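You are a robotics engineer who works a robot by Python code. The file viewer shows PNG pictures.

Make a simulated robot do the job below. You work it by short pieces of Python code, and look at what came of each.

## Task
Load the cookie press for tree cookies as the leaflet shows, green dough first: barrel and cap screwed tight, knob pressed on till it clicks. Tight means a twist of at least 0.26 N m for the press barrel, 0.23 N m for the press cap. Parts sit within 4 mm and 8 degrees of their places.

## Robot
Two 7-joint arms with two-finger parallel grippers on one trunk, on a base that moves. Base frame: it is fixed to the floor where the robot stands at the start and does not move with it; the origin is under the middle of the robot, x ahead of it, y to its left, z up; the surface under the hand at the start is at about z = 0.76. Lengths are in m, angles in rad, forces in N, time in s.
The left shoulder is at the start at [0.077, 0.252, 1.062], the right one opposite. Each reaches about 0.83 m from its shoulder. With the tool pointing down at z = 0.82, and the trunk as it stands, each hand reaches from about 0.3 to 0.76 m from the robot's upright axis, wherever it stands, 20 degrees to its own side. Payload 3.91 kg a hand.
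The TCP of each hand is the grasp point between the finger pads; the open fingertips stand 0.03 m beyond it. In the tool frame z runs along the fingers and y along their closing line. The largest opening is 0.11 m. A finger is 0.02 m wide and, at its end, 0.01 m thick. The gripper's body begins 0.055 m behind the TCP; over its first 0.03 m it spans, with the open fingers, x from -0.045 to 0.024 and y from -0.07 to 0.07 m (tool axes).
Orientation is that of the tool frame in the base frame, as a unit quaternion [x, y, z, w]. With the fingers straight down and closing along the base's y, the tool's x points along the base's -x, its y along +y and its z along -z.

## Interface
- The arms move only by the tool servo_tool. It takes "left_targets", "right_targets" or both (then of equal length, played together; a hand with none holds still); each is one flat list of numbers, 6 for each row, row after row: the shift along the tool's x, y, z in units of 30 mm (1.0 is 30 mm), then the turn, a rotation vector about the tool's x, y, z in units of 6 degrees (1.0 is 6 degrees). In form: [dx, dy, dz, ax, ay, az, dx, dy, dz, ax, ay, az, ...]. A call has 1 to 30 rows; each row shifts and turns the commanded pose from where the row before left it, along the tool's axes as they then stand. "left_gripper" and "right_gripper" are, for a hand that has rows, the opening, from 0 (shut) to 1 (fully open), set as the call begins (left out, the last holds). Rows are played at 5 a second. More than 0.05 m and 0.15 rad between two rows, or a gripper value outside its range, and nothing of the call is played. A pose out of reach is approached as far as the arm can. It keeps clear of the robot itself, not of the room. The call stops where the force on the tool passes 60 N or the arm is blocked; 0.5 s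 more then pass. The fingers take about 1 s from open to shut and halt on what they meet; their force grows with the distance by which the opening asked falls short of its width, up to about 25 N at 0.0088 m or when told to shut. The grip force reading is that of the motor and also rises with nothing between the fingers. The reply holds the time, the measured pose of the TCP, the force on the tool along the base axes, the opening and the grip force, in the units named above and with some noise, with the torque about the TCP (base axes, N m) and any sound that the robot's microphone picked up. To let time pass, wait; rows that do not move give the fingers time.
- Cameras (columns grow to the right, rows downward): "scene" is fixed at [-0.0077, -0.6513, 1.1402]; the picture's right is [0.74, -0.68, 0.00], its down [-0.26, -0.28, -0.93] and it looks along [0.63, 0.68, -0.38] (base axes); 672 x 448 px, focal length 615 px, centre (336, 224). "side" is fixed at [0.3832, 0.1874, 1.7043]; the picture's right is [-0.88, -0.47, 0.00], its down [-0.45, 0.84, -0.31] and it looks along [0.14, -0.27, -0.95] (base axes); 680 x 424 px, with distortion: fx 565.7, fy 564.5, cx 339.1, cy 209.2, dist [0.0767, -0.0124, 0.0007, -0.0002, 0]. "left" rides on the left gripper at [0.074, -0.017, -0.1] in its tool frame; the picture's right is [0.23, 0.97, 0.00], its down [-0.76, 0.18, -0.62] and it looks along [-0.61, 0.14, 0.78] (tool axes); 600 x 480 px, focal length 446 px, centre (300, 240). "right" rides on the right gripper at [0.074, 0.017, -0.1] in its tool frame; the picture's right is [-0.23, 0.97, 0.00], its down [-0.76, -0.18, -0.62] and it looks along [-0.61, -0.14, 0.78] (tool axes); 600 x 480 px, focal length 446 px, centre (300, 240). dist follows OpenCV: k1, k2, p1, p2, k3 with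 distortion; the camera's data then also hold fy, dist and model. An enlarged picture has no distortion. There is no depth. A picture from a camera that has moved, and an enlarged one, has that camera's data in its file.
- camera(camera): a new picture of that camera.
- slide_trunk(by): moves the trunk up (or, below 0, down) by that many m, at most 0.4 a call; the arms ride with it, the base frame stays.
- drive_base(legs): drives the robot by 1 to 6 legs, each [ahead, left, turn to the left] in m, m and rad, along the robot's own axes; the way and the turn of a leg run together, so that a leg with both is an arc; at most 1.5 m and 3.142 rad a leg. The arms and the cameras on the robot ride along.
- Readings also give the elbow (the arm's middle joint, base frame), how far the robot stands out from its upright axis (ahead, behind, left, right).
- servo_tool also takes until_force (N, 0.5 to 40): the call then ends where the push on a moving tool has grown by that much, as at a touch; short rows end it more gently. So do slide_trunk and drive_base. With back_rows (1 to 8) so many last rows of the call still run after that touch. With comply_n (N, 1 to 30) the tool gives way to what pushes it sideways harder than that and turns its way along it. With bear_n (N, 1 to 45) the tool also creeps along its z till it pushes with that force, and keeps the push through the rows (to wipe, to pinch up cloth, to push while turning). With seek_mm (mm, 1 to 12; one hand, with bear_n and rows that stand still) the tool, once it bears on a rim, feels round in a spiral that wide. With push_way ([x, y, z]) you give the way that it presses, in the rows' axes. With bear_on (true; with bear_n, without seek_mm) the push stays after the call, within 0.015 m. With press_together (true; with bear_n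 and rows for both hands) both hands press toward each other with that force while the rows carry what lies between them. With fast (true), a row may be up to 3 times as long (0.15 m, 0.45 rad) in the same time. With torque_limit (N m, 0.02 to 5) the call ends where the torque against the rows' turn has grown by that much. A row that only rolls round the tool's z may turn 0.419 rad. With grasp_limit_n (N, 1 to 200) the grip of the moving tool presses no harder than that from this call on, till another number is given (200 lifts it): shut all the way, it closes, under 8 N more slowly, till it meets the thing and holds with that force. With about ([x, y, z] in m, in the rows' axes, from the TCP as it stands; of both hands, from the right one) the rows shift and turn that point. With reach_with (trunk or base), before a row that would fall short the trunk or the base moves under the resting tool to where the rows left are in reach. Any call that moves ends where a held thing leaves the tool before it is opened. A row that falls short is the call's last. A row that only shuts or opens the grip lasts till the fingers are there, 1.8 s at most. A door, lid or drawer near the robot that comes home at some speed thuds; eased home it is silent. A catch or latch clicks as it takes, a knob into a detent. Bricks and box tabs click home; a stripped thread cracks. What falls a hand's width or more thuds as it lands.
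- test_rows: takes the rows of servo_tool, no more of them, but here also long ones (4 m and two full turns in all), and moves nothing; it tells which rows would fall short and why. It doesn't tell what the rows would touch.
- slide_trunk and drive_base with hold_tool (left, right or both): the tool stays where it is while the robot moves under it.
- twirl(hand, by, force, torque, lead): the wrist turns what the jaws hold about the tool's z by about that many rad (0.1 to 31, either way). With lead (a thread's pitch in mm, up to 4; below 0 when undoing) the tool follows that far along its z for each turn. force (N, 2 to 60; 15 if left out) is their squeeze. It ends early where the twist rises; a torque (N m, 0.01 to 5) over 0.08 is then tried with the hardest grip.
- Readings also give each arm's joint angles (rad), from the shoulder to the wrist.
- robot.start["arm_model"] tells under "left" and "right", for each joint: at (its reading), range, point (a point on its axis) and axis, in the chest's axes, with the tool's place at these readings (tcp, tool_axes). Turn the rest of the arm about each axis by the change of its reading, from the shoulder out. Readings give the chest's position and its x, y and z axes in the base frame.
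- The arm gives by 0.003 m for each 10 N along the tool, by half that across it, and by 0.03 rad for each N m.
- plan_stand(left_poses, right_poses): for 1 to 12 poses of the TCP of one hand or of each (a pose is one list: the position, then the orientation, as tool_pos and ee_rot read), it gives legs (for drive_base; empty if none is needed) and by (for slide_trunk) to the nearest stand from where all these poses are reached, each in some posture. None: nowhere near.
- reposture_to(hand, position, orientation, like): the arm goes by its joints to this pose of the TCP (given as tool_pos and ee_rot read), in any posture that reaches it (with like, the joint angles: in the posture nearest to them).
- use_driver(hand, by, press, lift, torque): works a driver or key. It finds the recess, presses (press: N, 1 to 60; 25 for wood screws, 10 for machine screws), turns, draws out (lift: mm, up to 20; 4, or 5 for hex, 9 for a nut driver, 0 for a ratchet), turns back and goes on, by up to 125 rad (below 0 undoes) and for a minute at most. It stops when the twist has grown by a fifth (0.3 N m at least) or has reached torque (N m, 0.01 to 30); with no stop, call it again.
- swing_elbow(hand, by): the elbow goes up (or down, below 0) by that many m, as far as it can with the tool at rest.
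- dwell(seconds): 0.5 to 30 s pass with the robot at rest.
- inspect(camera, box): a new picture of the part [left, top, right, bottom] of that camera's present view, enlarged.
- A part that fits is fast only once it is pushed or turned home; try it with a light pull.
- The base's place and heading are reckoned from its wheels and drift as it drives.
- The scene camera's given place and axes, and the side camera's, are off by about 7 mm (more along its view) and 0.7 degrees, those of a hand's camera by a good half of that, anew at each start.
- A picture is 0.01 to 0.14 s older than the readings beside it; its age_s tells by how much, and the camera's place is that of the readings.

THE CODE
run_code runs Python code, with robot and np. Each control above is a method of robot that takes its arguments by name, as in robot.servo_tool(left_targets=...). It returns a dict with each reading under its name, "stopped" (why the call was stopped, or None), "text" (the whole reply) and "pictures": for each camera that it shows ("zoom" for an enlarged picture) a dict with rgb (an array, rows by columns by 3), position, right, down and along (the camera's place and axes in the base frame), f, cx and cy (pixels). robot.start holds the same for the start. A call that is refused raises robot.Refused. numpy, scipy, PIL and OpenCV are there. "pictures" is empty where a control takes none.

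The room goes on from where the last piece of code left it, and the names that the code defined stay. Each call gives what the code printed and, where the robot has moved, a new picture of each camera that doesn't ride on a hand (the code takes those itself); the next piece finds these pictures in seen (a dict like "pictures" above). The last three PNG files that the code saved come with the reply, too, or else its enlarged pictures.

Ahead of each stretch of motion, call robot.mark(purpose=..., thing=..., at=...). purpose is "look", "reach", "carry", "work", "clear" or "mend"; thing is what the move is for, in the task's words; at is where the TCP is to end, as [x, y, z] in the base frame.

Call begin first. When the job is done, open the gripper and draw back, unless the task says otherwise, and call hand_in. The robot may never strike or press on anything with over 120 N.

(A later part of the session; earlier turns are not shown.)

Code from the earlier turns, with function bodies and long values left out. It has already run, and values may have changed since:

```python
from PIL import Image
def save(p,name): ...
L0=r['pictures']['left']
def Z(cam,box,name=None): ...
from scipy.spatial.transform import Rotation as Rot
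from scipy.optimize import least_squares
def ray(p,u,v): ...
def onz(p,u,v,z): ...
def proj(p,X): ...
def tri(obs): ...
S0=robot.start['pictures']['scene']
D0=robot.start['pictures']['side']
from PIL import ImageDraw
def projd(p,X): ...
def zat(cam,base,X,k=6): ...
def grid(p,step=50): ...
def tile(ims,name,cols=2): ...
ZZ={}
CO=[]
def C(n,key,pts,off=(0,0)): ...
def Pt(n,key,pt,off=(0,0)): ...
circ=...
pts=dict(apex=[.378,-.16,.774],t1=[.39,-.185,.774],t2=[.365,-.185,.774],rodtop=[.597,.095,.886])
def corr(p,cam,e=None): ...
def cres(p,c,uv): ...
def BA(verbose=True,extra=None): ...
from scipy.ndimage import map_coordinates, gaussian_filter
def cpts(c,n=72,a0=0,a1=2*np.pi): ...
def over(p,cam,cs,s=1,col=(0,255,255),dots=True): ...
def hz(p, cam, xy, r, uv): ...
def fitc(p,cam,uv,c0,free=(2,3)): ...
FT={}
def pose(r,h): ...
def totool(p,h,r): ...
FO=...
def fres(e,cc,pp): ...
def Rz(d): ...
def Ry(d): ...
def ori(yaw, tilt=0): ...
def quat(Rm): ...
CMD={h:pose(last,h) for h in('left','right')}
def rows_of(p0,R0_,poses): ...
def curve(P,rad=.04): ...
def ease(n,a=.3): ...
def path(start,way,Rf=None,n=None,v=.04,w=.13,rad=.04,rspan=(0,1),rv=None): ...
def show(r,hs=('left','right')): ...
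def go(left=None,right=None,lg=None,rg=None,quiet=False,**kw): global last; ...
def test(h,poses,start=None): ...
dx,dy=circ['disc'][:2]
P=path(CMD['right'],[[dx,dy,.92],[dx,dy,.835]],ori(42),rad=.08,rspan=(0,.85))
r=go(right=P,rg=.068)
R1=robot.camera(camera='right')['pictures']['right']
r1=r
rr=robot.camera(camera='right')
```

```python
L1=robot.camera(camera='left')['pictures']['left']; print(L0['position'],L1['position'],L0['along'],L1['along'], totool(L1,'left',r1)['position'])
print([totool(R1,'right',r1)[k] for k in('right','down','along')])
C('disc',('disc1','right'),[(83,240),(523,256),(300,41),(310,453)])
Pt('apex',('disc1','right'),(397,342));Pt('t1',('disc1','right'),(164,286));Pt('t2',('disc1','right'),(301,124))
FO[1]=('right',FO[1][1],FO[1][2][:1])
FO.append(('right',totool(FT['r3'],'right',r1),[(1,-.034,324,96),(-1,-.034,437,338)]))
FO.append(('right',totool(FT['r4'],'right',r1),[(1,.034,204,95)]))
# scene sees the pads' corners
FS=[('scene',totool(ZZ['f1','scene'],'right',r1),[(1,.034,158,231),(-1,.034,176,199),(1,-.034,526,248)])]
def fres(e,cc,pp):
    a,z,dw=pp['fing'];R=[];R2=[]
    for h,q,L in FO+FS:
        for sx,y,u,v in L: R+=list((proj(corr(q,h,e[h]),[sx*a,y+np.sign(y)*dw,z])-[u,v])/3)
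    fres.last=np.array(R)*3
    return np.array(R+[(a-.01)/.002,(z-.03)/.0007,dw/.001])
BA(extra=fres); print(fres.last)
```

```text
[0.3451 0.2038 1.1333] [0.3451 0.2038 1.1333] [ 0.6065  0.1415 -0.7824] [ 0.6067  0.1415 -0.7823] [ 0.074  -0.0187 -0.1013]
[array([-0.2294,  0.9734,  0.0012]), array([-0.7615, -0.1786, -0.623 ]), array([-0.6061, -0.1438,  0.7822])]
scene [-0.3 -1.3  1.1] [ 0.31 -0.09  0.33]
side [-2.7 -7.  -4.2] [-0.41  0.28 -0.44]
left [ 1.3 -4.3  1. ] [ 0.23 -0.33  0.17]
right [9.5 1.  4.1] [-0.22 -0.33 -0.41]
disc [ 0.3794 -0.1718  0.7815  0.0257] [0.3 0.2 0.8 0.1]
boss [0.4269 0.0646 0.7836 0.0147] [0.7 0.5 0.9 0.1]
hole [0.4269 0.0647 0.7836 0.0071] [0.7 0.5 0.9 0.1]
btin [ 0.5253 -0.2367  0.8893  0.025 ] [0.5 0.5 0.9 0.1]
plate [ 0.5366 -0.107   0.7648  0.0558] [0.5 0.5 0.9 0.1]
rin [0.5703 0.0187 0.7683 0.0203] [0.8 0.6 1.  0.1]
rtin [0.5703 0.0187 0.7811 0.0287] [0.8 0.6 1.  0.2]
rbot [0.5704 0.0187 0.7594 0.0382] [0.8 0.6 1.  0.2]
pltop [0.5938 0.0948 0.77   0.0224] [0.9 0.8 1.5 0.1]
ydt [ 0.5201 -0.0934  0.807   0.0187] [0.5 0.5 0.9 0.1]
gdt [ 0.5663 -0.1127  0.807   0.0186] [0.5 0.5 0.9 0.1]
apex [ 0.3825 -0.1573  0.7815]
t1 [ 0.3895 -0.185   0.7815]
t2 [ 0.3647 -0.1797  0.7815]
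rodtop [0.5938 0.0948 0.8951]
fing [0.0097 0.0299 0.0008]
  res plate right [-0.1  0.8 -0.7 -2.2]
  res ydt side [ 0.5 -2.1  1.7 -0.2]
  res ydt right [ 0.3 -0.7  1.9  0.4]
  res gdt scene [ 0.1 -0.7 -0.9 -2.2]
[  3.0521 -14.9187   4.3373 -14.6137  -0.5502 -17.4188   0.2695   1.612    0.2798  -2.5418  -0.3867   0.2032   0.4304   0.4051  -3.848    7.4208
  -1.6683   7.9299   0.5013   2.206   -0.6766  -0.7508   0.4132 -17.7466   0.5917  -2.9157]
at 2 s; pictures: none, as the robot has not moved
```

```python
def nomcam(h):
    s=1 if h=='right' else -1
    rt=np.array([-.228*s,.9737,0]);rt/=np.linalg.norm(rt); al=np.array([-.607,-.1421*s,.782]); al-=rt*(al@rt); al/=np.linalg.norm(al)
    return np.array([.0738,.0173*s,-.1]),np.stack([rt,np.cross(al,rt),al],1)
def intool(p,h):
    t,A=nomcam(h); q=dict(p); q['position']=t; q['right'],q['down'],q['along']=A.T; return q
def camtcp(p,h):
    t,A=nomcam(h); B=np.stack([p['right'],p['down'],p['along']],1); U,_,Vt=np.linalg.svd(B); Rm=U@Vt@A.T
    return p['position']-Rm@t,Rm
def rel(p,tp):
    t,Rm=tp; q=dict(p); q['position']=Rm.T@(p['position']-t)
    for k in('right','down','along'): q[k]=Rm.T@p[k]
    return q
FO=[(h,intool(q,h),L) for h,q,L in FO]
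FS=[('scene',rel(ZZ['f1','scene'],camtcp(R1,'right')),[(1,.034,158,231),(1,-.034,526,248)])]
BA(extra=fres); print(fres.last); print(camtcp(R1,'right'))
def fingpts(w):
    a,z,dw=pts['fing']; return np.array([[sx*a,sy*(w/2+dw),z] for sx in(1,-1) for sy in (1,-1)])
tile([over(FS[0][1],'scene',[fingpts(.068)]),over(ZZ['disc1','right'],'right',[circ['disc']],col=(255,0,0))],'a.png')
```

```text
scene [ 2.3 -0.2  1.7] [ 0.44 -0.21  0.27]
side [-2.  -7.5 -4.5] [-0.39  0.17 -0.53]
left [-1.1 -4.6  0.1] [-0.   -0.05  0.19]
right [7.8 2.  4.6] [-0.27 -0.08 -0.42]
disc [ 0.3809 -0.1721  0.7818  0.0257] [0.3 0.2 0.8 0.1]
boss [0.4279 0.0645 0.7843 0.0148] [0.5 0.4 0.9 0.1]
hole [0.4278 0.0645 0.7843 0.0071] [0.5 0.4 0.9 0.1]
btin [ 0.5267 -0.2369  0.8897  0.025 ] [0.4 0.3 0.8 0.1]
plate [ 0.5379 -0.1069  0.7653  0.0558] [0.5 0.3 0.9 0.1]
rin [0.5714 0.0189 0.7692 0.0203] [0.6 0.5 1.  0.1]
rtin [0.5713 0.0188 0.7819 0.0287] [0.6 0.5 1.  0.2]
rbot [0.5714 0.0189 0.7602 0.0381] [0.6 0.5 1.  0.2]
pltop [0.5947 0.095  0.7711 0.0224] [0.8 0.6 1.4 0.1]
ydt [ 0.5213 -0.0935  0.8076  0.0187] [0.5 0.3 0.9 0.1]
gdt [ 0.5676 -0.1127  0.8076  0.0186] [0.5 0.4 0.9 0.1]
apex [ 0.3839 -0.1576  0.7818]
t1 [ 0.3911 -0.1853  0.7818]
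t2 [ 0.3662 -0.1801  0.7818]
rodtop [0.5946 0.0949 0.896 ]
fing [0.0097 0.0299 0.0006]
  res ydt side [ 0.6 -2.2  1.5 -0.1]
  res ydt right [ 0.3 -0.8  1.9  0.5]
  res gdt scene [ 0.1 -0.7 -0.7 -2.1]
[-0.9417  0.0325  0.8614  0.1212 -0.2925 -0.785   0.3934  0.767  -0.5449 -2.688   0.1462  0.8787 -0.3006  0.2281  0.2119  1.0924  0.905   1.5316
 -0.3051 -0.7864 -0.1032  1.4338 -0.379  -0.4425]
(array([ 0.3815, -0.1722,  0.8353]), array([[-0.743 , -0.6693,  0.0002],
       [-0.6693,  0.743 , -0.0013],
       [ 0.0007, -0.0011, -1.    ]]))
at 2 s; pictures: a.png
```

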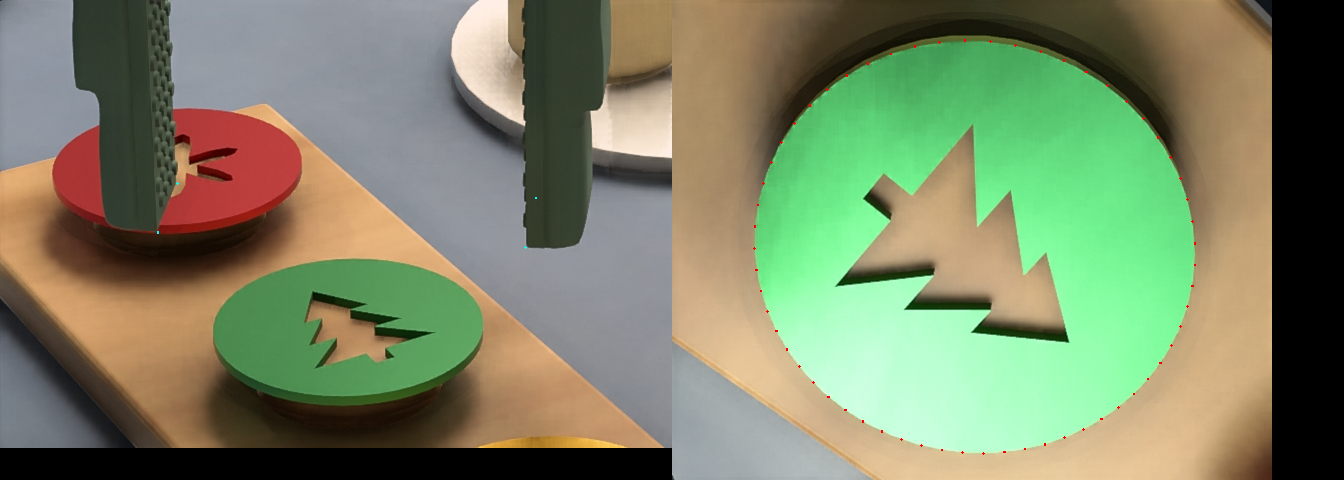

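```python
OFF={'left':camtcp(L1,'left')[0]-CMD['left'][0],'right':camtcp(R1,'right')[0]-CMD['right'][0]}
print(OFF)
def look(h):
    p=robot.camera(camera=h)['pictures'][h]; t,Rm=camtcp(p,h); OFF[h]=t-CMD[h][0]
    print(h,'camTCP',t,'OFF',np.round(OFF[h]*1e3,1),'rot err',np.round(np.degrees(Rot.from_matrix(Rm@CMD[h][1].T).as_rotvec()),2)); return p
def W(h,*p): return np.array(p,float).ravel()-OFF[h]
def hold(h,n=1): return [CMD[h]]*n
d=circ['disc']
r=go(right=path(CMD['right'],[W('right',d[0],d[1],.8067)],n=4))
r=go(right=hold('right'),rg=0,grasp_limit_n=12)
R2=look('right')
ZZ['f2','scene']=Z('scene',[245,272,357,347])
tile([R2['rgb'],ZZ['f2','scene']['rgb']],'a.png')
```

```text
{'left': array([-0.0001, -0.0016,  0.0014]), 'right': array([ 0.0014, -0.0013,  0.0003])}
t 3.4 stopped None
right [ 0.3803 -0.1724  0.8069] err mm [ 0.7 -1.6  0.5] deg [ 0.15 -0.07  0.09] F [-1.2, 0.8, 0.5] M [0.02, 0.03, -0.01] w 0.068 gf 0.1 q [1.892, 0.817, -1.538, 2.288, -1.792, 1.571, -2.407]
t 5.1 stopped None
right [ 0.3803 -0.1725  0.8069] err mm [ 0.7 -1.7  0.5] deg [ 0.15 -0.07  0.09] F [-0.5, -0.4, -0.9] M [-0.03, -0.01, -0.02] w 0.0501 gf 12.6 q [1.892, 0.817, -1.538, 2.288, -1.792, 1.571, -2.407]
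right camTCP [ 0.3809 -0.1718  0.8072] OFF [ 1.4 -1.1  0.8] rot err [-0.06 -0.14  0.03]
at 5 s; pictures: scene, side, a.png
```

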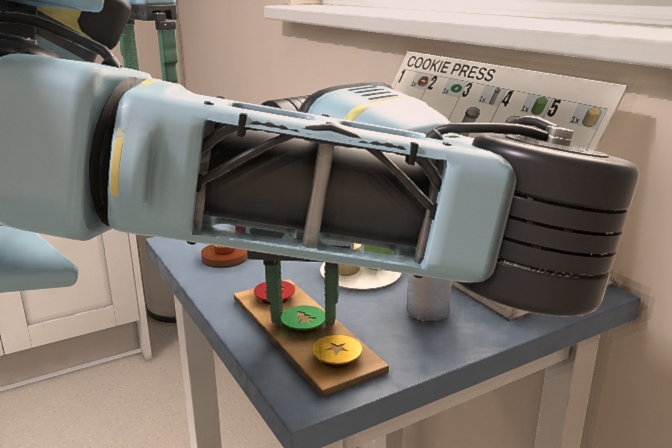

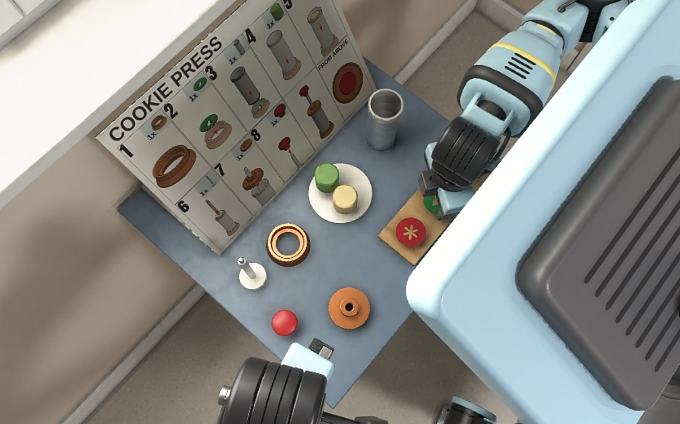

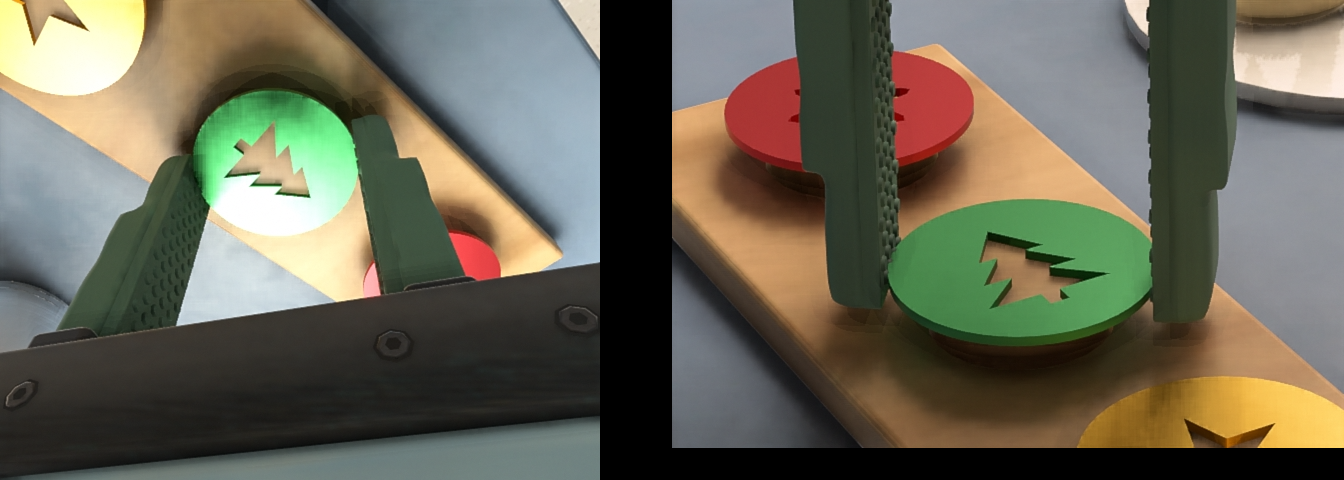

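```python
g=circ['rtin']
robot.mark(purpose='carry',thing='tree disc',at=[float(g[0]),float(g[1]),0.813])
c=CMD['right'][0]
P=path(CMD['right'],[[c[0],c[1],.868],W('right',g[0],g[1],.868),W('right',g[0],g[1],.826)],rad=.05,v=.035)
print(len(P))
r=go(right=P)
R3=look('right'); r3=r
ZZ['f3','scene']=zat('scene',S0,[g[0],g[1],.785])
ZZ['f3','side']=zat('side',D0,[g[0],g[1],.785])
ZZ['f3','right']=Z('right',[160,30,400,250])
tile([R3['rgb'],ZZ['f3','scene']['rgb'],ZZ['f3','right']['rgb'],ZZ['f3','side']['rgb']],'a.png')
```

```text
13
t 8.1 stopped None
right [0.5694 0.021  0.8256] err mm [-0.5  1.1  0.4] deg [ 0.15 -0.07  0.09] F [0.9, 0.5, -0.2] M [0.02, 0.01, -0.01] w 0.0501 gf 12.0 q [2.0, 0.061, -1.51, 1.182, -1.716, 1.567, -2.758]
right camTCP [0.5711 0.0205 0.8261] OFF [1.2 0.6 0.9] rot err [-0.06 -0.04  0.11]
at 8 s; pictures: scene, side, a.png
```

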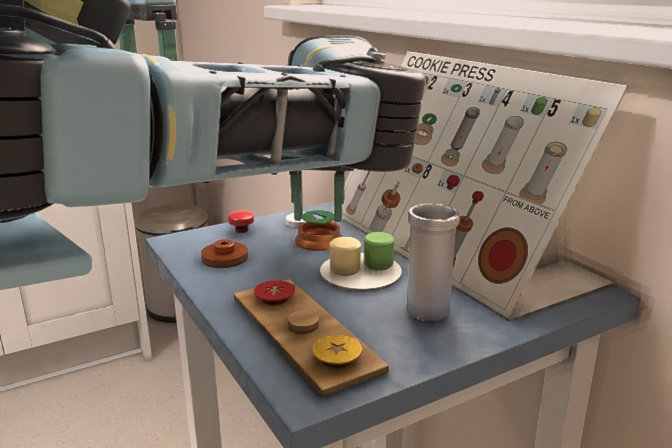

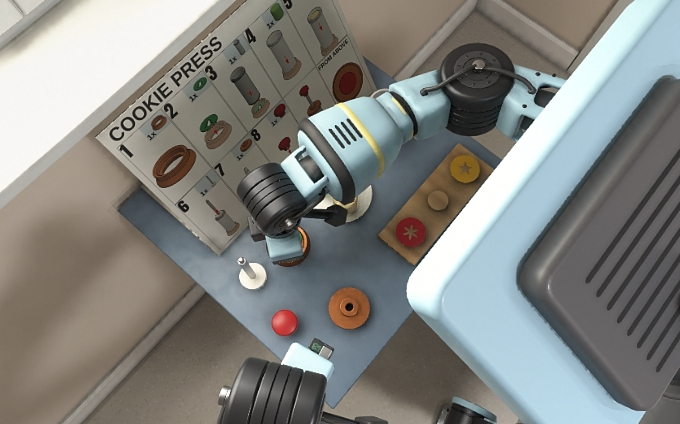

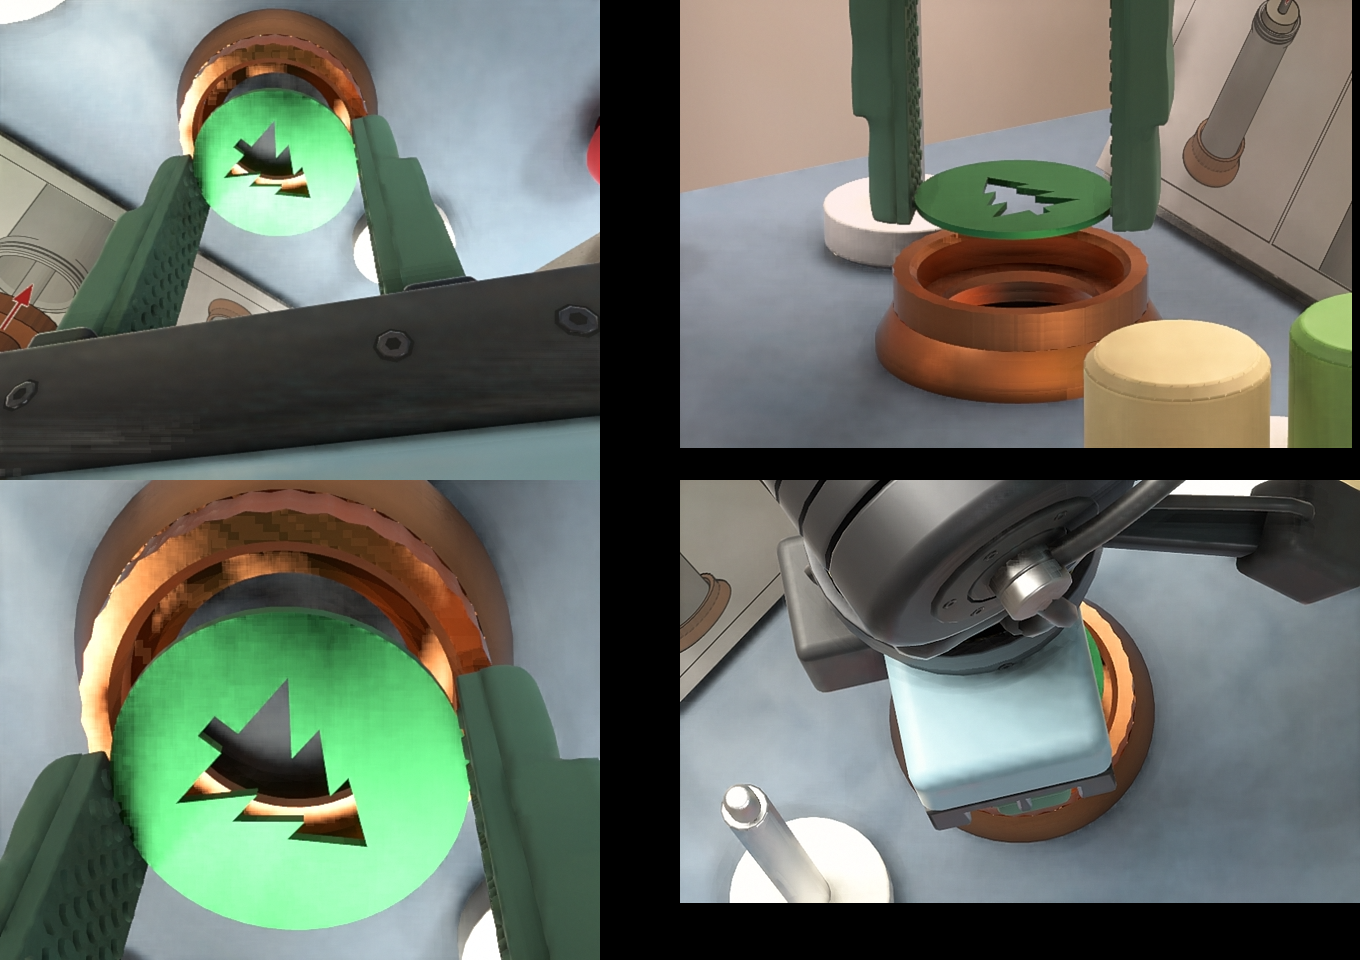

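```python
circ['disc3']=np.array([.571,.0205,.801,.0257])
C('disc3',('f3','scene'),[(915,198),(1013,160),(1014,234)],(680,0))
C('disc3',('f3','right'),[(112,760),(470,770),(290,612),(298,930)],(0,480))
for n,a,b in(('apex3',(305,178),(367,367)),('t13',(399,197),(177,323)),('t23',(312,218),(288,199))):
    pts[n]=np.array([.571,.02,.801]);Pt(n,('f3','scene'),a);Pt(n,('f3','right'),b)
C('rbot',('f3','right'),[(75,630),(513,645)],(0,480))
C('rin',('f3','right'),[(300,573),(295,807)],(0,480))
ZZ['R3','right']=R3; C('rbot',('R3','right'),[(277,9)])
SAMEZ_=[]
def ex2(e,cc,pp): return np.r_[fres(e,cc,pp),[(pp[k][2]-cc['disc3'][2])/1e-4 for k in('apex3','t13','t23')],(cc['disc3'][3]-cc['disc'][3])/1e-4]
BA(extra=ex2)
g=circ['rtin']
cs=[circ['disc3'],circ['rtin'],circ['rin'],circ['rbot'],[g[0],g[1],g[2],.0328]]
tile([over(ZZ['f3','right'],'right',cs),over(ZZ['f3','scene'],'scene',cs)],'a.png')
```

```text
scene [2.5 0.8 1. ] [ 0.52 -0.22  0.27]
side [-1.7 -8.1 -5.7] [-0.43  0.13 -0.52]
left [-1.3 -4.8 -0.1] [-0.07  0.01  0.18]
right [7.7 2.  4.3] [-0.29 -0.05 -0.39]
disc [ 0.381  -0.172   0.7816  0.0258] [0.2 0.2 0.8 0.1]
boss [0.428  0.0648 0.7843 0.0148] [0.3 0.3 0.9 0.1]
hole [0.428  0.0648 0.7844 0.0071] [0.3 0.3 0.9 0.1]
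btin [ 0.5269 -0.2369  0.8896  0.0251] [0.3 0.2 0.8 0.1]
plate [ 0.5382 -0.1067  0.7652  0.0559] [0.3 0.2 0.8 0.1]
rin [0.5717 0.0192 0.7695 0.0204] [0.3 0.2 0.9 0.1]
rtin [0.5717 0.0192 0.7821 0.0287] [0.3 0.2 0.9 0.2]
rbot [0.5717 0.0192 0.7605 0.0383] [0.3 0.2 0.9 0.1]
pltop [0.595  0.0954 0.7713 0.0224] [0.4 0.3 1.4 0.1]
ydt [ 0.5216 -0.0933  0.8076  0.0187] [0.3 0.2 0.8 0.1]
gdt [ 0.5679 -0.1125  0.8077  0.0186] [0.3 0.2 0.8 0.1]
disc3 [0.571  0.0204 0.8011 0.0258] [0.3 0.2 0.9 0.1]
apex [ 0.384  -0.1575  0.7816]
t1 [ 0.3912 -0.1853  0.7816]
t2 [ 0.3663 -0.18    0.7816]
rodtop [0.5949 0.0953 0.8964]
fing [0.0097 0.0299 0.0007]
apex3 [0.5742 0.035  0.8011]
t13 [0.5813 0.007  0.8011]
t23 [0.5563 0.0123 0.8011]
  res ydt side [ 0.7 -2.3  1.5 -0.1]
  res ydt right [ 0.3 -0.8  2.   0.4]
  res gdt scene [ 0.1 -0.7 -0.5 -2.1]
  res disc3 scene [-1.   0.4  2. ]
  res rin right [0.4 8. ]
  res apex3 scene [ 1.9 -0.2]
  res t13 scene [0.2 2. ]
at 8 s; pictures: a.png
```

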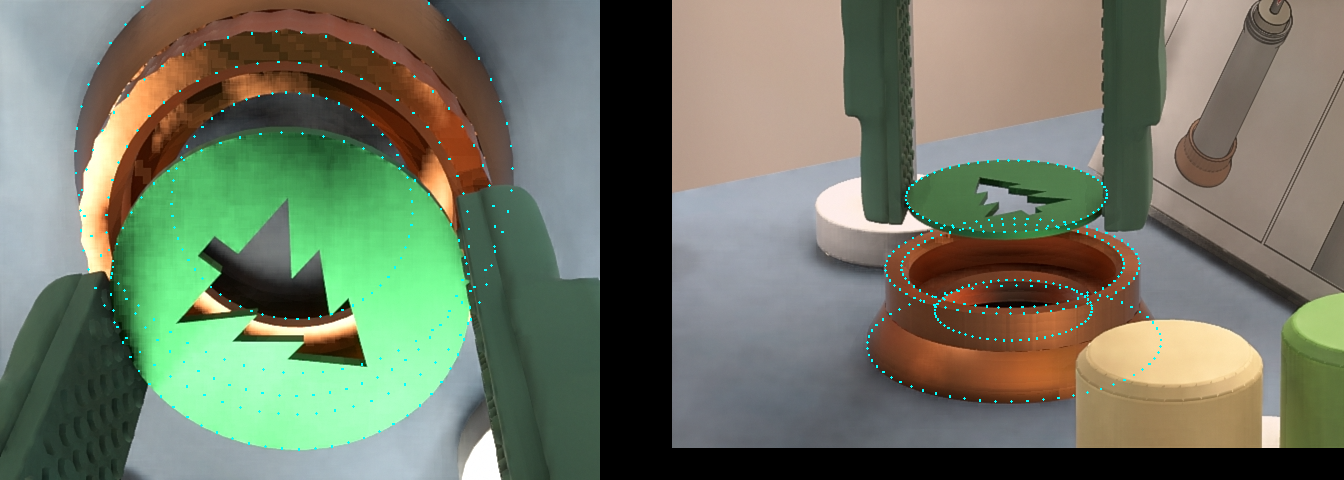

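```python
CO[:]=[o for o in CO if not (o[0]=='rin' and o[2] is ZZ['f3','right'])]
d=circ['rtin'][:2]-circ['disc3'][:2]
r=go(right=path(CMD['right'],[CMD['right'][0]+[d[0],d[1],-.0133]],n=4))
R4=look('right')
ZZ['f4','scene']=zat('scene',S0,[g[0],g[1],.785])
ZZ['f4','right']=Z('right',[160,30,400,250])
dd=circ['disc3']+[d[0],d[1],-.0133,0]
tile([over(ZZ['f4','right'],'right',[dd,circ['rtin']],col=(255,0,0)),over(ZZ['f4','scene'],'scene',[dd,circ['rtin']])],'a.png')
```

```text
t 9.3 stopped None
right [0.5714 0.0175 0.8118] err mm [ 0.9 -1.2 -0.1] deg [ 0.15 -0.07  0.09] F [-0.4, 0.1, 1.1] M [0.04, 0.01, 0.02] w 0.0501 gf 12.4 q [1.981, 0.066, -1.522, 1.175, -1.728, 1.546, -2.766]
right camTCP [0.5716 0.0154 0.8136] OFF [ 1.1 -3.3  1.7] rot err [-0.15 -0.07  0.01]
at 9 s; pictures: scene, side, a.png
```

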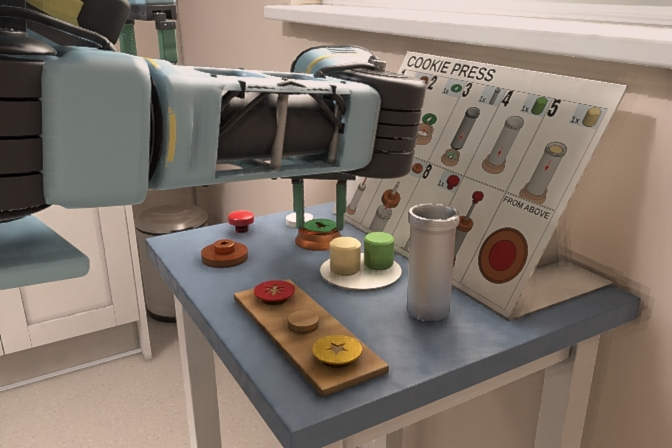

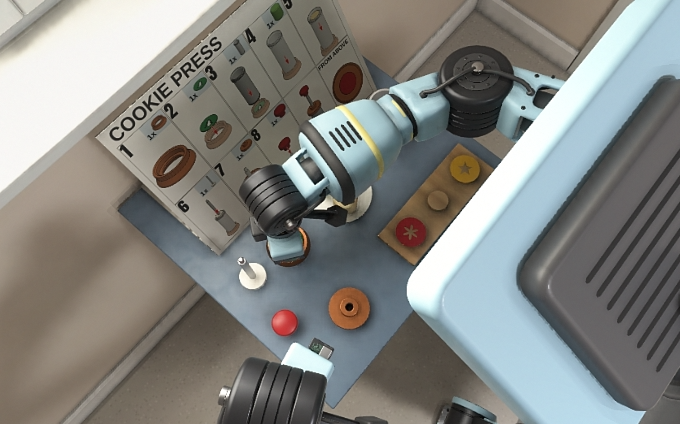

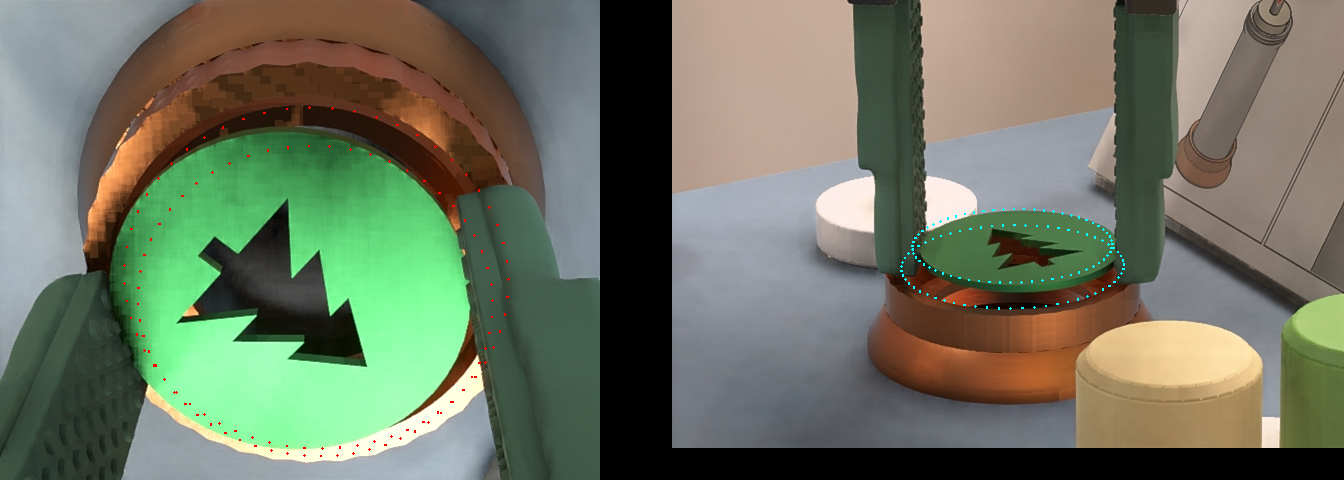

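```python
def edge_pts(p,cam,c,arcs=None,rng=6,n=90,mode='any',q=None,minq=.3):
    # strongest colour edge near the projected circle; arcs: list of (a0,a1) in picture angle (deg, 0=right, 90=down)
    q=q or corr(p,cam); im=gaussian_filter(p['rgb'].astype(float),(.8,.8,0)); P=proj(q,cpts(c,n+1)[:-1]); ctr=P.mean(0)
    tn=np.roll(P,-1,0)-np.roll(P,1,0); N=np.stack([tn[:,1],-tn[:,0]],1); N/=np.linalg.norm(N,axis=1)[:,None]; N*=np.sign(((P-ctr)*N).sum(1))[:,None]
    an=np.degrees(np.arctan2(*(P-ctr).T[::-1]))%360; out=[];st=[]; s=np.arange(-rng,rng+.01,.25)
    for pt,nn,a in zip(P,N,an):
        if arcs and not any((a-a0)%360<=(a1-a0)%360 for a0,a1 in arcs): continue
        xy=pt+s[:,None]*nn
        if xy.min()<1 or xy[:,0].max()>im.shape[1]-2 or xy[:,1].max()>im.shape[0]-2: continue
        pr=np.stack([map_coordinates(im[:,:,k],[xy[:,1],xy[:,0]],order=1) for k in range(3)],1)
        gr=np.gradient(pr,axis=0); gg=np.linalg.norm(gr,axis=1) if isinstance(mode,str) else gr@np.array(mode)
        gg=gaussian_filter(gg,2); k=gg.argmax()
        if 0<k<len(s)-1: out.append(xy[k]); st.append(gg[k])
    out=np.array(out);st=np.array(st); return out[st>minq*np.median(st)]
def fitxy(items,x0,free=(0,1,2)):
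    # items: (camera q, dz, r, uv); common centre x0=(x,y,z)
    x=np.array(x0,float); free=list(free)
    def f(v):
        x[free]=v; return np.concatenate([cres(q,[x[0],x[1],x[2]+dz,r],np.array(uv,float)) for q,dz,r,uv in items])
    s=least_squares(f,x[free],x_scale=1e-3,loss='soft_l1'); e=f(s.x); return x.copy(),np.round(np.median(np.abs(e)),2),len(e)
def handcam(p,h):  # camera placed by the commanded pose
    q=corr(intool(p,h),h); t,Rm=CMD[h]; q['position']=t+Rm@q['position']
    for k in('right','down','along'): q[k]=Rm@q[k]
    return q
def dots(p,L,col=(255,0,255)):
    im=Image.fromarray(p['rgb']) if isinstance(p,dict) else p; d=ImageDraw.Draw(im)
    for uv in L:
        for u,v in uv: d.ellipse([u-1,v-1,u+1,v+1],fill=col)
    return im
p=ZZ['f4','right']; q=handcam(p,'right')
dsc,_,_=fitxy([(q,0,.0258,[(112,280),(470,290),(290,132),(298,450)])],[.571,.018,.787]); print('disc',dsc)
rg_,e,n=fitxy([(q,-.0216,.0383,[(78,205),(546,205)]),(q,0,.0328,[(320,461),(84,250)]),(q,0,.0287,[(305,98)])],[.571,.019,.782]); print('ring',rg_,e)
for it in range(2):
    e1=edge_pts(p,'right',[*rg_[:2],rg_[2]-.0216,.0383],[(175,240),(305,355)],q=q); e2=edge_pts(p,'right',[*rg_[:2],rg_[2],.0328],[(35,140)],q=q)
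    rg_,e,n=fitxy([(q,-.0216,.0383,e1),(q,0,.0328,e2)],rg_); print('ring',rg_,e,n)
print('ring-disc',(rg_-dsc)*1e3)
dots(p,[e1,e2,proj(q,cpts([*rg_,.0287]))]).save('a.png')
```

```text
disc [0.5705 0.0187 0.7867]
ring [0.5695 0.0206 0.7817] 0.95
ring [0.5698 0.0206 0.7808] 0.54 55
ring [0.5698 0.0206 0.7807] 0.56 55
ring-disc [-0.6863  1.9444 -5.9538]
at 9 s; pictures: a.png
```

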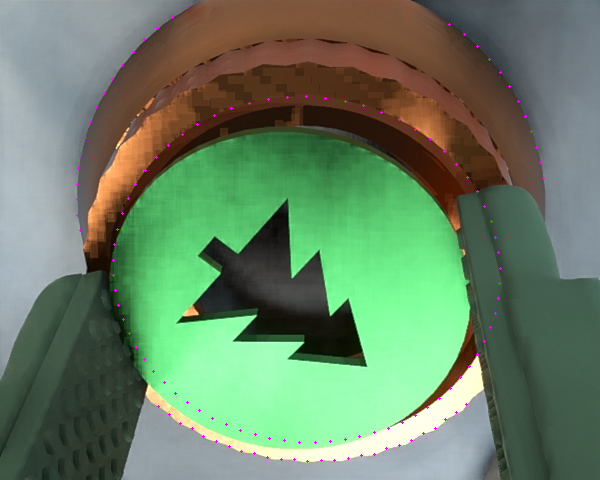

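```python
r=go(right=path(CMD['right'],[CMD['right'][0]+[-.0006,.0014,0]],n=2))
R5=look('right')
def ringfit(p,h,x0,a1,a2):
    q=handcam(p,h); x=np.array(x0)
    for rng in (16,6,4):
        e1=edge_pts(p,h,[*x[:2],x[2]-.0216,.0383],a1,q=q,rng=rng); e2=edge_pts(p,h,[*x[:2],x[2],.0328],a2,q=q,rng=rng)
        x,e,n=fitxy([(q,-.0216,.0383,e1),(q,0,.0328,e2)],x)
    return x,e,n,dots(p,[e1,e2,proj(q,cpts([*x,.0287]))])
p=Z('right',[160,30,400,250]); dsc2=dsc+[-.0006,.0014,0]
x,e,n,im=ringfit(p,'right',rg_,[(175,240),(305,355)],[(35,140)]); print(x,e,n,(x-dsc2)*1e3)
ps=zat('scene',S0,[g[0],g[1],.785])
tile([im,over(ps,'scene',[dd,circ['rtin']])],'a.png')
```

```text
t 10.0 stopped None
right [0.5703 0.0187 0.812 ] err mm [ 0.4 -1.4  0.1] deg [ 0.04 -0.11 -0.06] F [0.6, -1.1, 0.3] M [0.04, 0.0, -0.01] w 0.0501 gf 12.7 q [1.981, 0.061, -1.524, 1.175, -1.728, 1.546, -2.763]
right camTCP [0.571  0.0175 0.8128] OFF [ 1.  -2.6  0.9] rot err [-0.02 -0.17 -0.07]
[0.57   0.0203 0.7807] 0.54 54 [ 0.0903  0.2023 -6.0018]
at 10 s; pictures: scene, side, a.png
```

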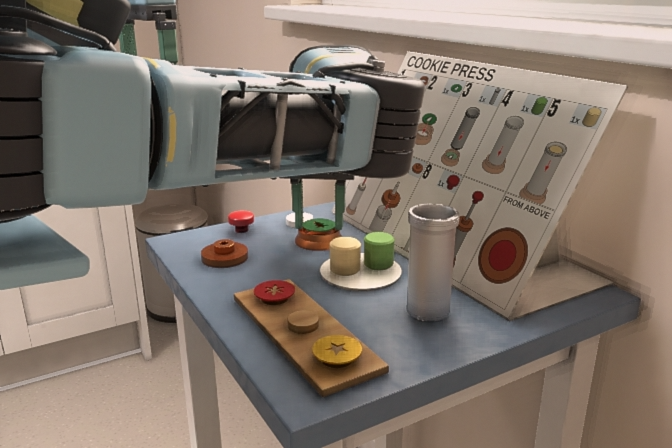

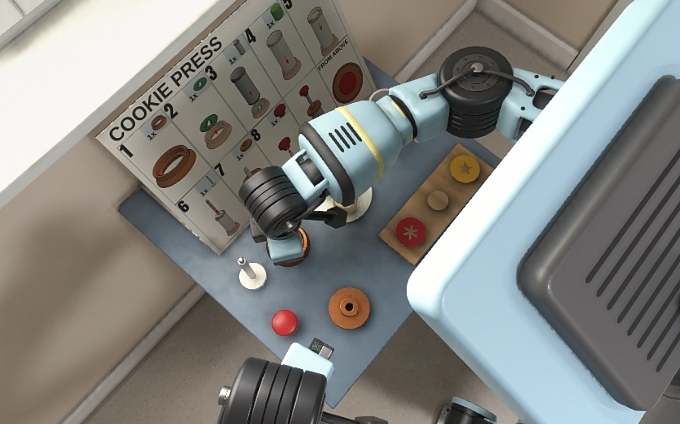

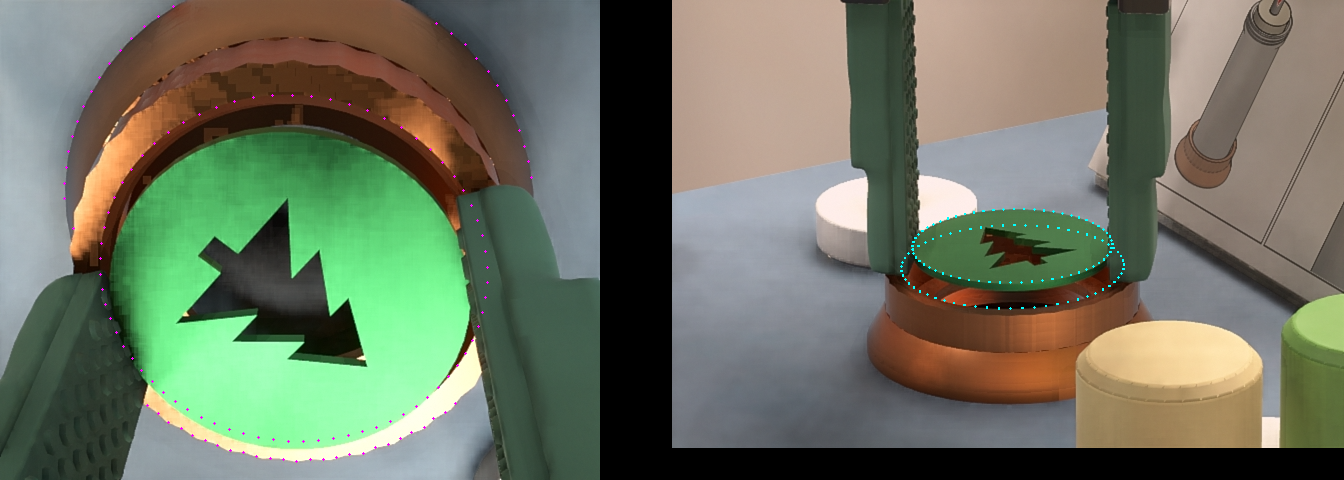

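```python
robot.mark(purpose='clear',thing='tree disc',at=[float(x) for x in CMD['right'][0]])
r=go(right=hold('right'),rg=.072)
print([l for l in r['text'].split('\n') if 'sound' in l or 'hear' in l])
p=Z('right',[160,30,400,250]); ps=zat('scene',S0,[g[0],g[1],.785]); ZZ['f6','right']=p; ZZ['f6','scene']=ps
tile([p['rgb'],ps['rgb']],'a.png')
```

```text
t 10.6 stopped None
right [0.5703 0.0188 0.812 ] err mm [ 0.4 -1.3  0.1] deg [ 0.04 -0.11 -0.06] F [-0.6, 1.1, 0.5] M [-0.02, 0.03, 0.04] w 0.0723 gf 0.1 q [1.981, 0.061, -1.524, 1.175, -1.728, 1.546, -2.763]
[]
at 11 s; pictures: scene, side, a.png
```

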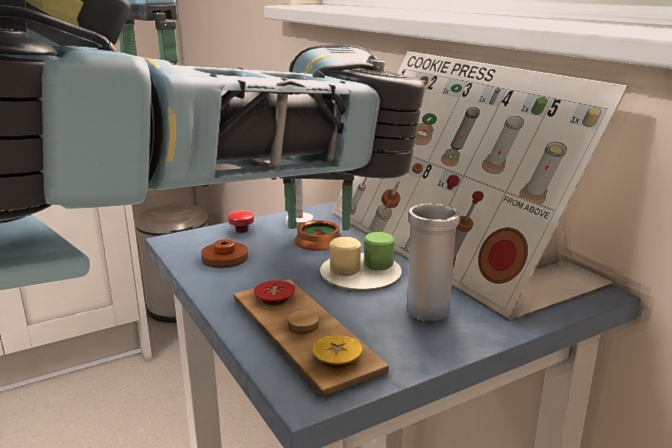

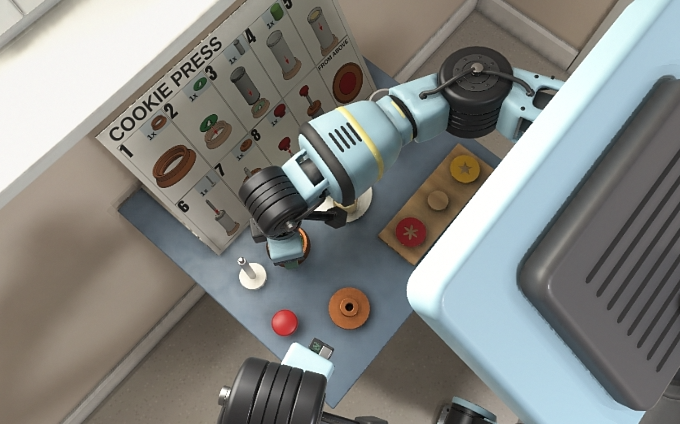

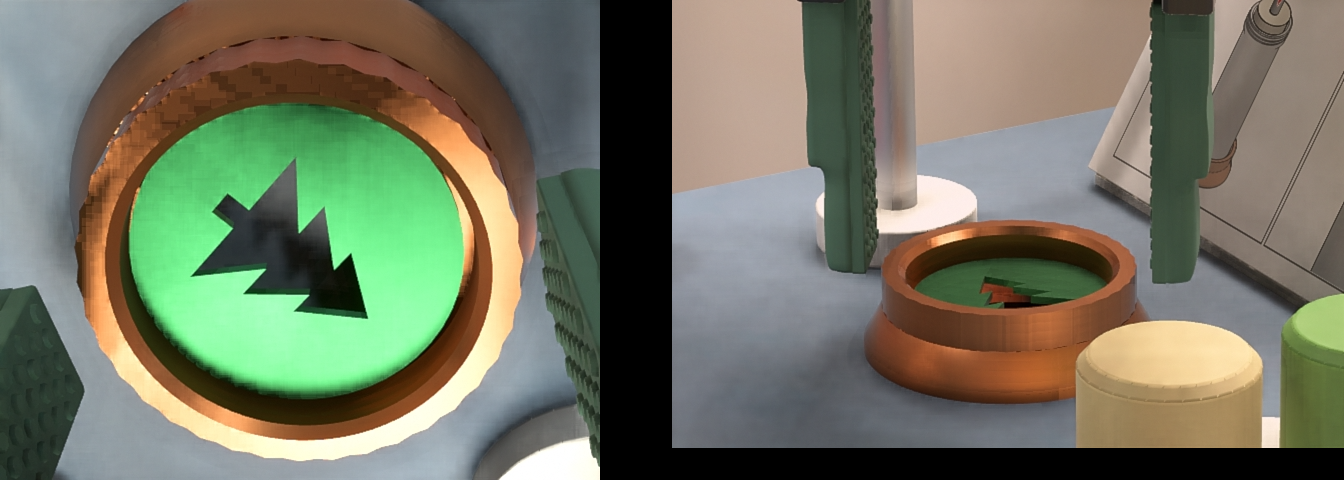

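```python
q=handcam(ZZ['f6','right'],'right')
x,e,n,im=ringfit(ZZ['f6','right'],'right',rg_,[(175,240),(305,355)],[(35,140)]); print('ring',x,e)
L=np.array([pts[k] for k in('apex','t1','t2')]); d0=[np.linalg.norm(L[i]-L[j]) for i,j in((0,1),(0,2),(1,2))]
uv=[(367,318),(191,276),(296,157)]
for z in (.770,.772,.774,.776):
    M=[onz(q,*u,z) for u in uv]; print(z,np.array([np.linalg.norm(M[i]-M[j]) for i,j in((0,1),(0,2),(1,2))])/d0)
print(tri([(corr(ZZ['f6','scene'],'scene'),313,277),(q,367,318)]))
def toolpts(h,L): t,Rm=CMD[h]; return t+np.array(L,float)@Rm.T
def box(x0,x1,y0,y1,z0,z1,n=12):
    c=[(x,y,z) for x in(x0,x1) for y in(y0,y1) for z in(z0,z1)]; c=np.array(c); o=[]
    for i in range(8):
        for j in range(i):
            if (c[i]!=c[j]).sum()==1: o+=[c[i]+(c[j]-c[i])*t for t in np.linspace(0,1,n)]
    return o
G=box(-.045,.024,-.07,.07,-.055,-.085)+[(.074,.017,-.1)]*3
p1=Z('side',[215,140,385,280]); p2=Z('scene',[230,20,440,240]); p3=Z('scene',[110,0,230,90])
tile([over(p1,'side',[toolpts('right',G)]),over(p2,'scene',[toolpts('right',G)]),over(p3,'scene',[toolpts('left',G)])],'a.png')
```

```text
ring [0.5695 0.0208 0.7808] 0.56
0.77 [1.0234 1.0251 1.0326]
0.772 [1.0088 1.0104 1.0179]
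0.774 [0.9941 0.9957 1.0031]
0.776 [0.9795 0.981  0.9883]
(array([0.5733, 0.0338, 0.7738]), [np.float64(0.001), np.float64(0.001)])
at 11 s; pictures: a.png
```

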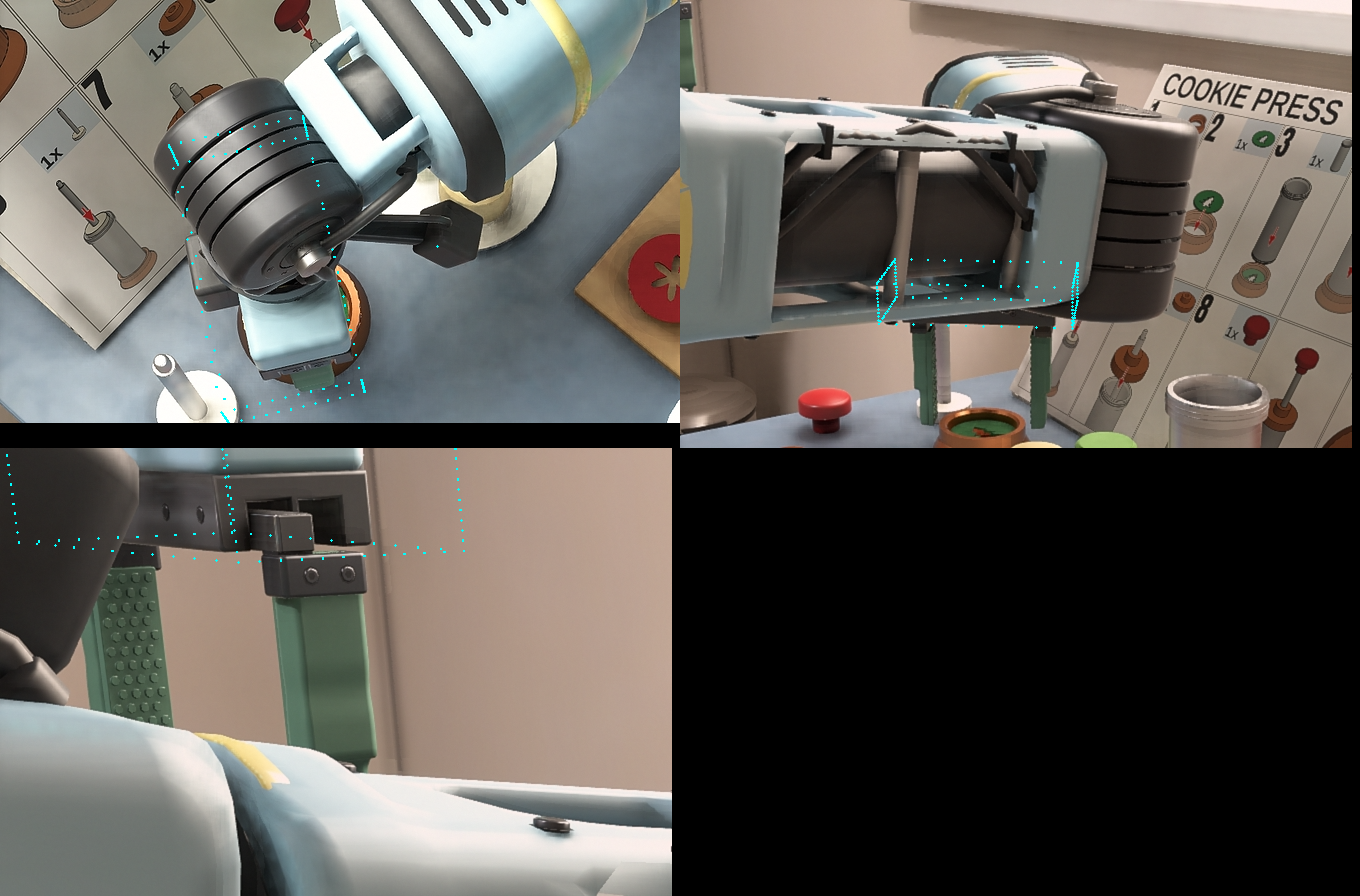

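```python
OFF['right']=np.array([.0012,-.001,.0006])
b=circ['btin']; T=.7604
RING=np.array([.5713,.0197])
RL=ori(0,55); Cc=np.array([RING[0]+.001,RING[1],T+.0118]); LG=Cc-RL@np.array([.01,0,.03]); print(LG)
c=CMD['right'][0]
PR=path(CMD['right'],[[c[0],c[1]-.004,.90],W('right',.55,-.12,.965),W('right',b[0],b[1],.965),W('right',b[0],b[1],.931)],rad=.06)
PL=hold('left',4)+path(CMD['left'],[W('left',LG-RL[:,2]*.13),W('left',LG-RL[:,2]*.035)],RL,rad=.07,rspan=(0,.85))
print(len(PR),len(PL))
print(robot.test_rows(left_targets=rows_of(*CMD['left'],PL+[(LG,RL)]))['text'])
print(robot.test_rows(right_targets=rows_of(*CMD['right'],PR))['text'])
for a,b_ in zip(PL,PR+[PR[-1]]*9): print(a[0],b_[0])
```

```text
[0.5535 0.0197 0.7976]
12 16
every row is in reach
every row is in reach
[0.419  0.2226 1.0319] [0.5699 0.0197 0.8203]
[0.419  0.2226 1.0319] [0.5699 0.0185 0.8439]
[0.419  0.2226 1.0319] [0.5689 0.0109 0.8773]
[0.419  0.2226 1.0319] [ 0.5656 -0.0114  0.9085]
[0.4198 0.2165 1.027 ] [ 0.5605 -0.0441  0.9287]
[0.4222 0.1994 1.0134] [ 0.555  -0.0789  0.9448]
[0.4257 0.1745 0.9934] [ 0.5489 -0.1153  0.9568]
[0.4296 0.1465 0.971 ] [ 0.542  -0.153   0.9633]
[0.4336 0.1184 0.9485] [ 0.5346 -0.191   0.964 ]
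[0.4375 0.0903 0.926 ] [ 0.5281 -0.224   0.9572]
[0.4423 0.0626 0.9032] [ 0.5257 -0.2359  0.9388]
[0.4543 0.0394 0.8785] [ 0.5257 -0.2359  0.9304]
[0.4758 0.0252 0.8535] [ 0.5257 -0.2359  0.9304]
[0.5005 0.0213 0.8335] [ 0.5257 -0.2359  0.9304]
[0.5185 0.0213 0.8208] [ 0.5257 -0.2359  0.9304]
[0.5249 0.0213 0.8163] [ 0.5257 -0.2359  0.9304]
at 11 s; pictures: scene, side
```

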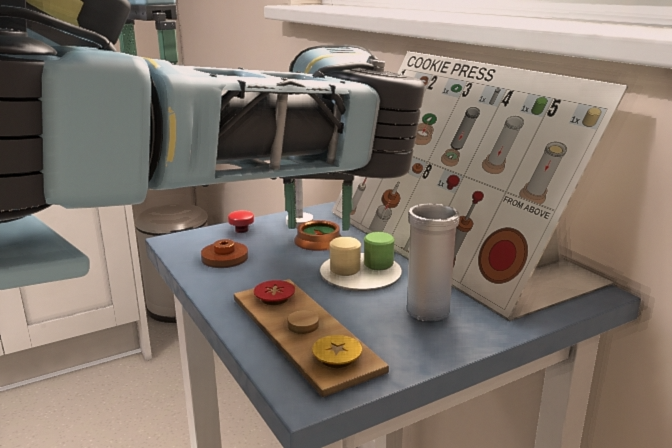

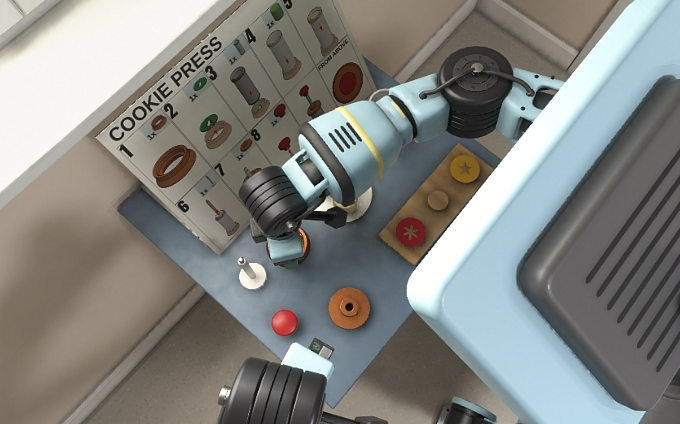

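```python
robot.mark(purpose='reach',thing='press barrel (right hand) and ring (left hand)',at=[float(b[0]),float(b[1]),0.905])
r=go(left=PL,right=PR,lg=.082)
L7=look('left'); R7=look('right'); r7=r
ps=zat('scene',S0,[.53,.02,.81],3)
pd=zat('side',D0,[.50,.02,.80],3)
tile([L7['rgb'],R7['rgb'],ps['rgb'],pd['rgb']],'a.png')
```

```text
t 14.3 stopped None
left [0.5238 0.0207 0.8184] err mm [-1.1 -0.6  2.1] deg [-0.21 -0.03  0.15] F [-0.6, 0.5, 0.5] M [0.0, 0.03, 0.0] w 0.0819 gf 0.1 q [2.028, 0.274, -1.895, 2.005, 0.391, -1.583, 1.918]
right [ 0.5257 -0.2371  0.9302] err mm [-0.  -1.2 -0.2] deg [-0.02 -0.26  0.09] F [0.4, 0.3, 0.6] M [0.01, 0.02, 0.0] w 0.0723 gf 0.0 q [2.126, 0.799, -1.386, 1.773, -1.543, 1.747, -2.899]
left camTCP [0.5236 0.021  0.8193] OFF [-1.3 -0.3  3. ] rot err [-0.21 -0.   -0.  ]
right camTCP [ 0.5267 -0.2378  0.9315] OFF [ 1.  -1.9  1.1] rot err [ 0.06 -0.16 -0.05]
at 14 s; pictures: scene, side, a.png
```

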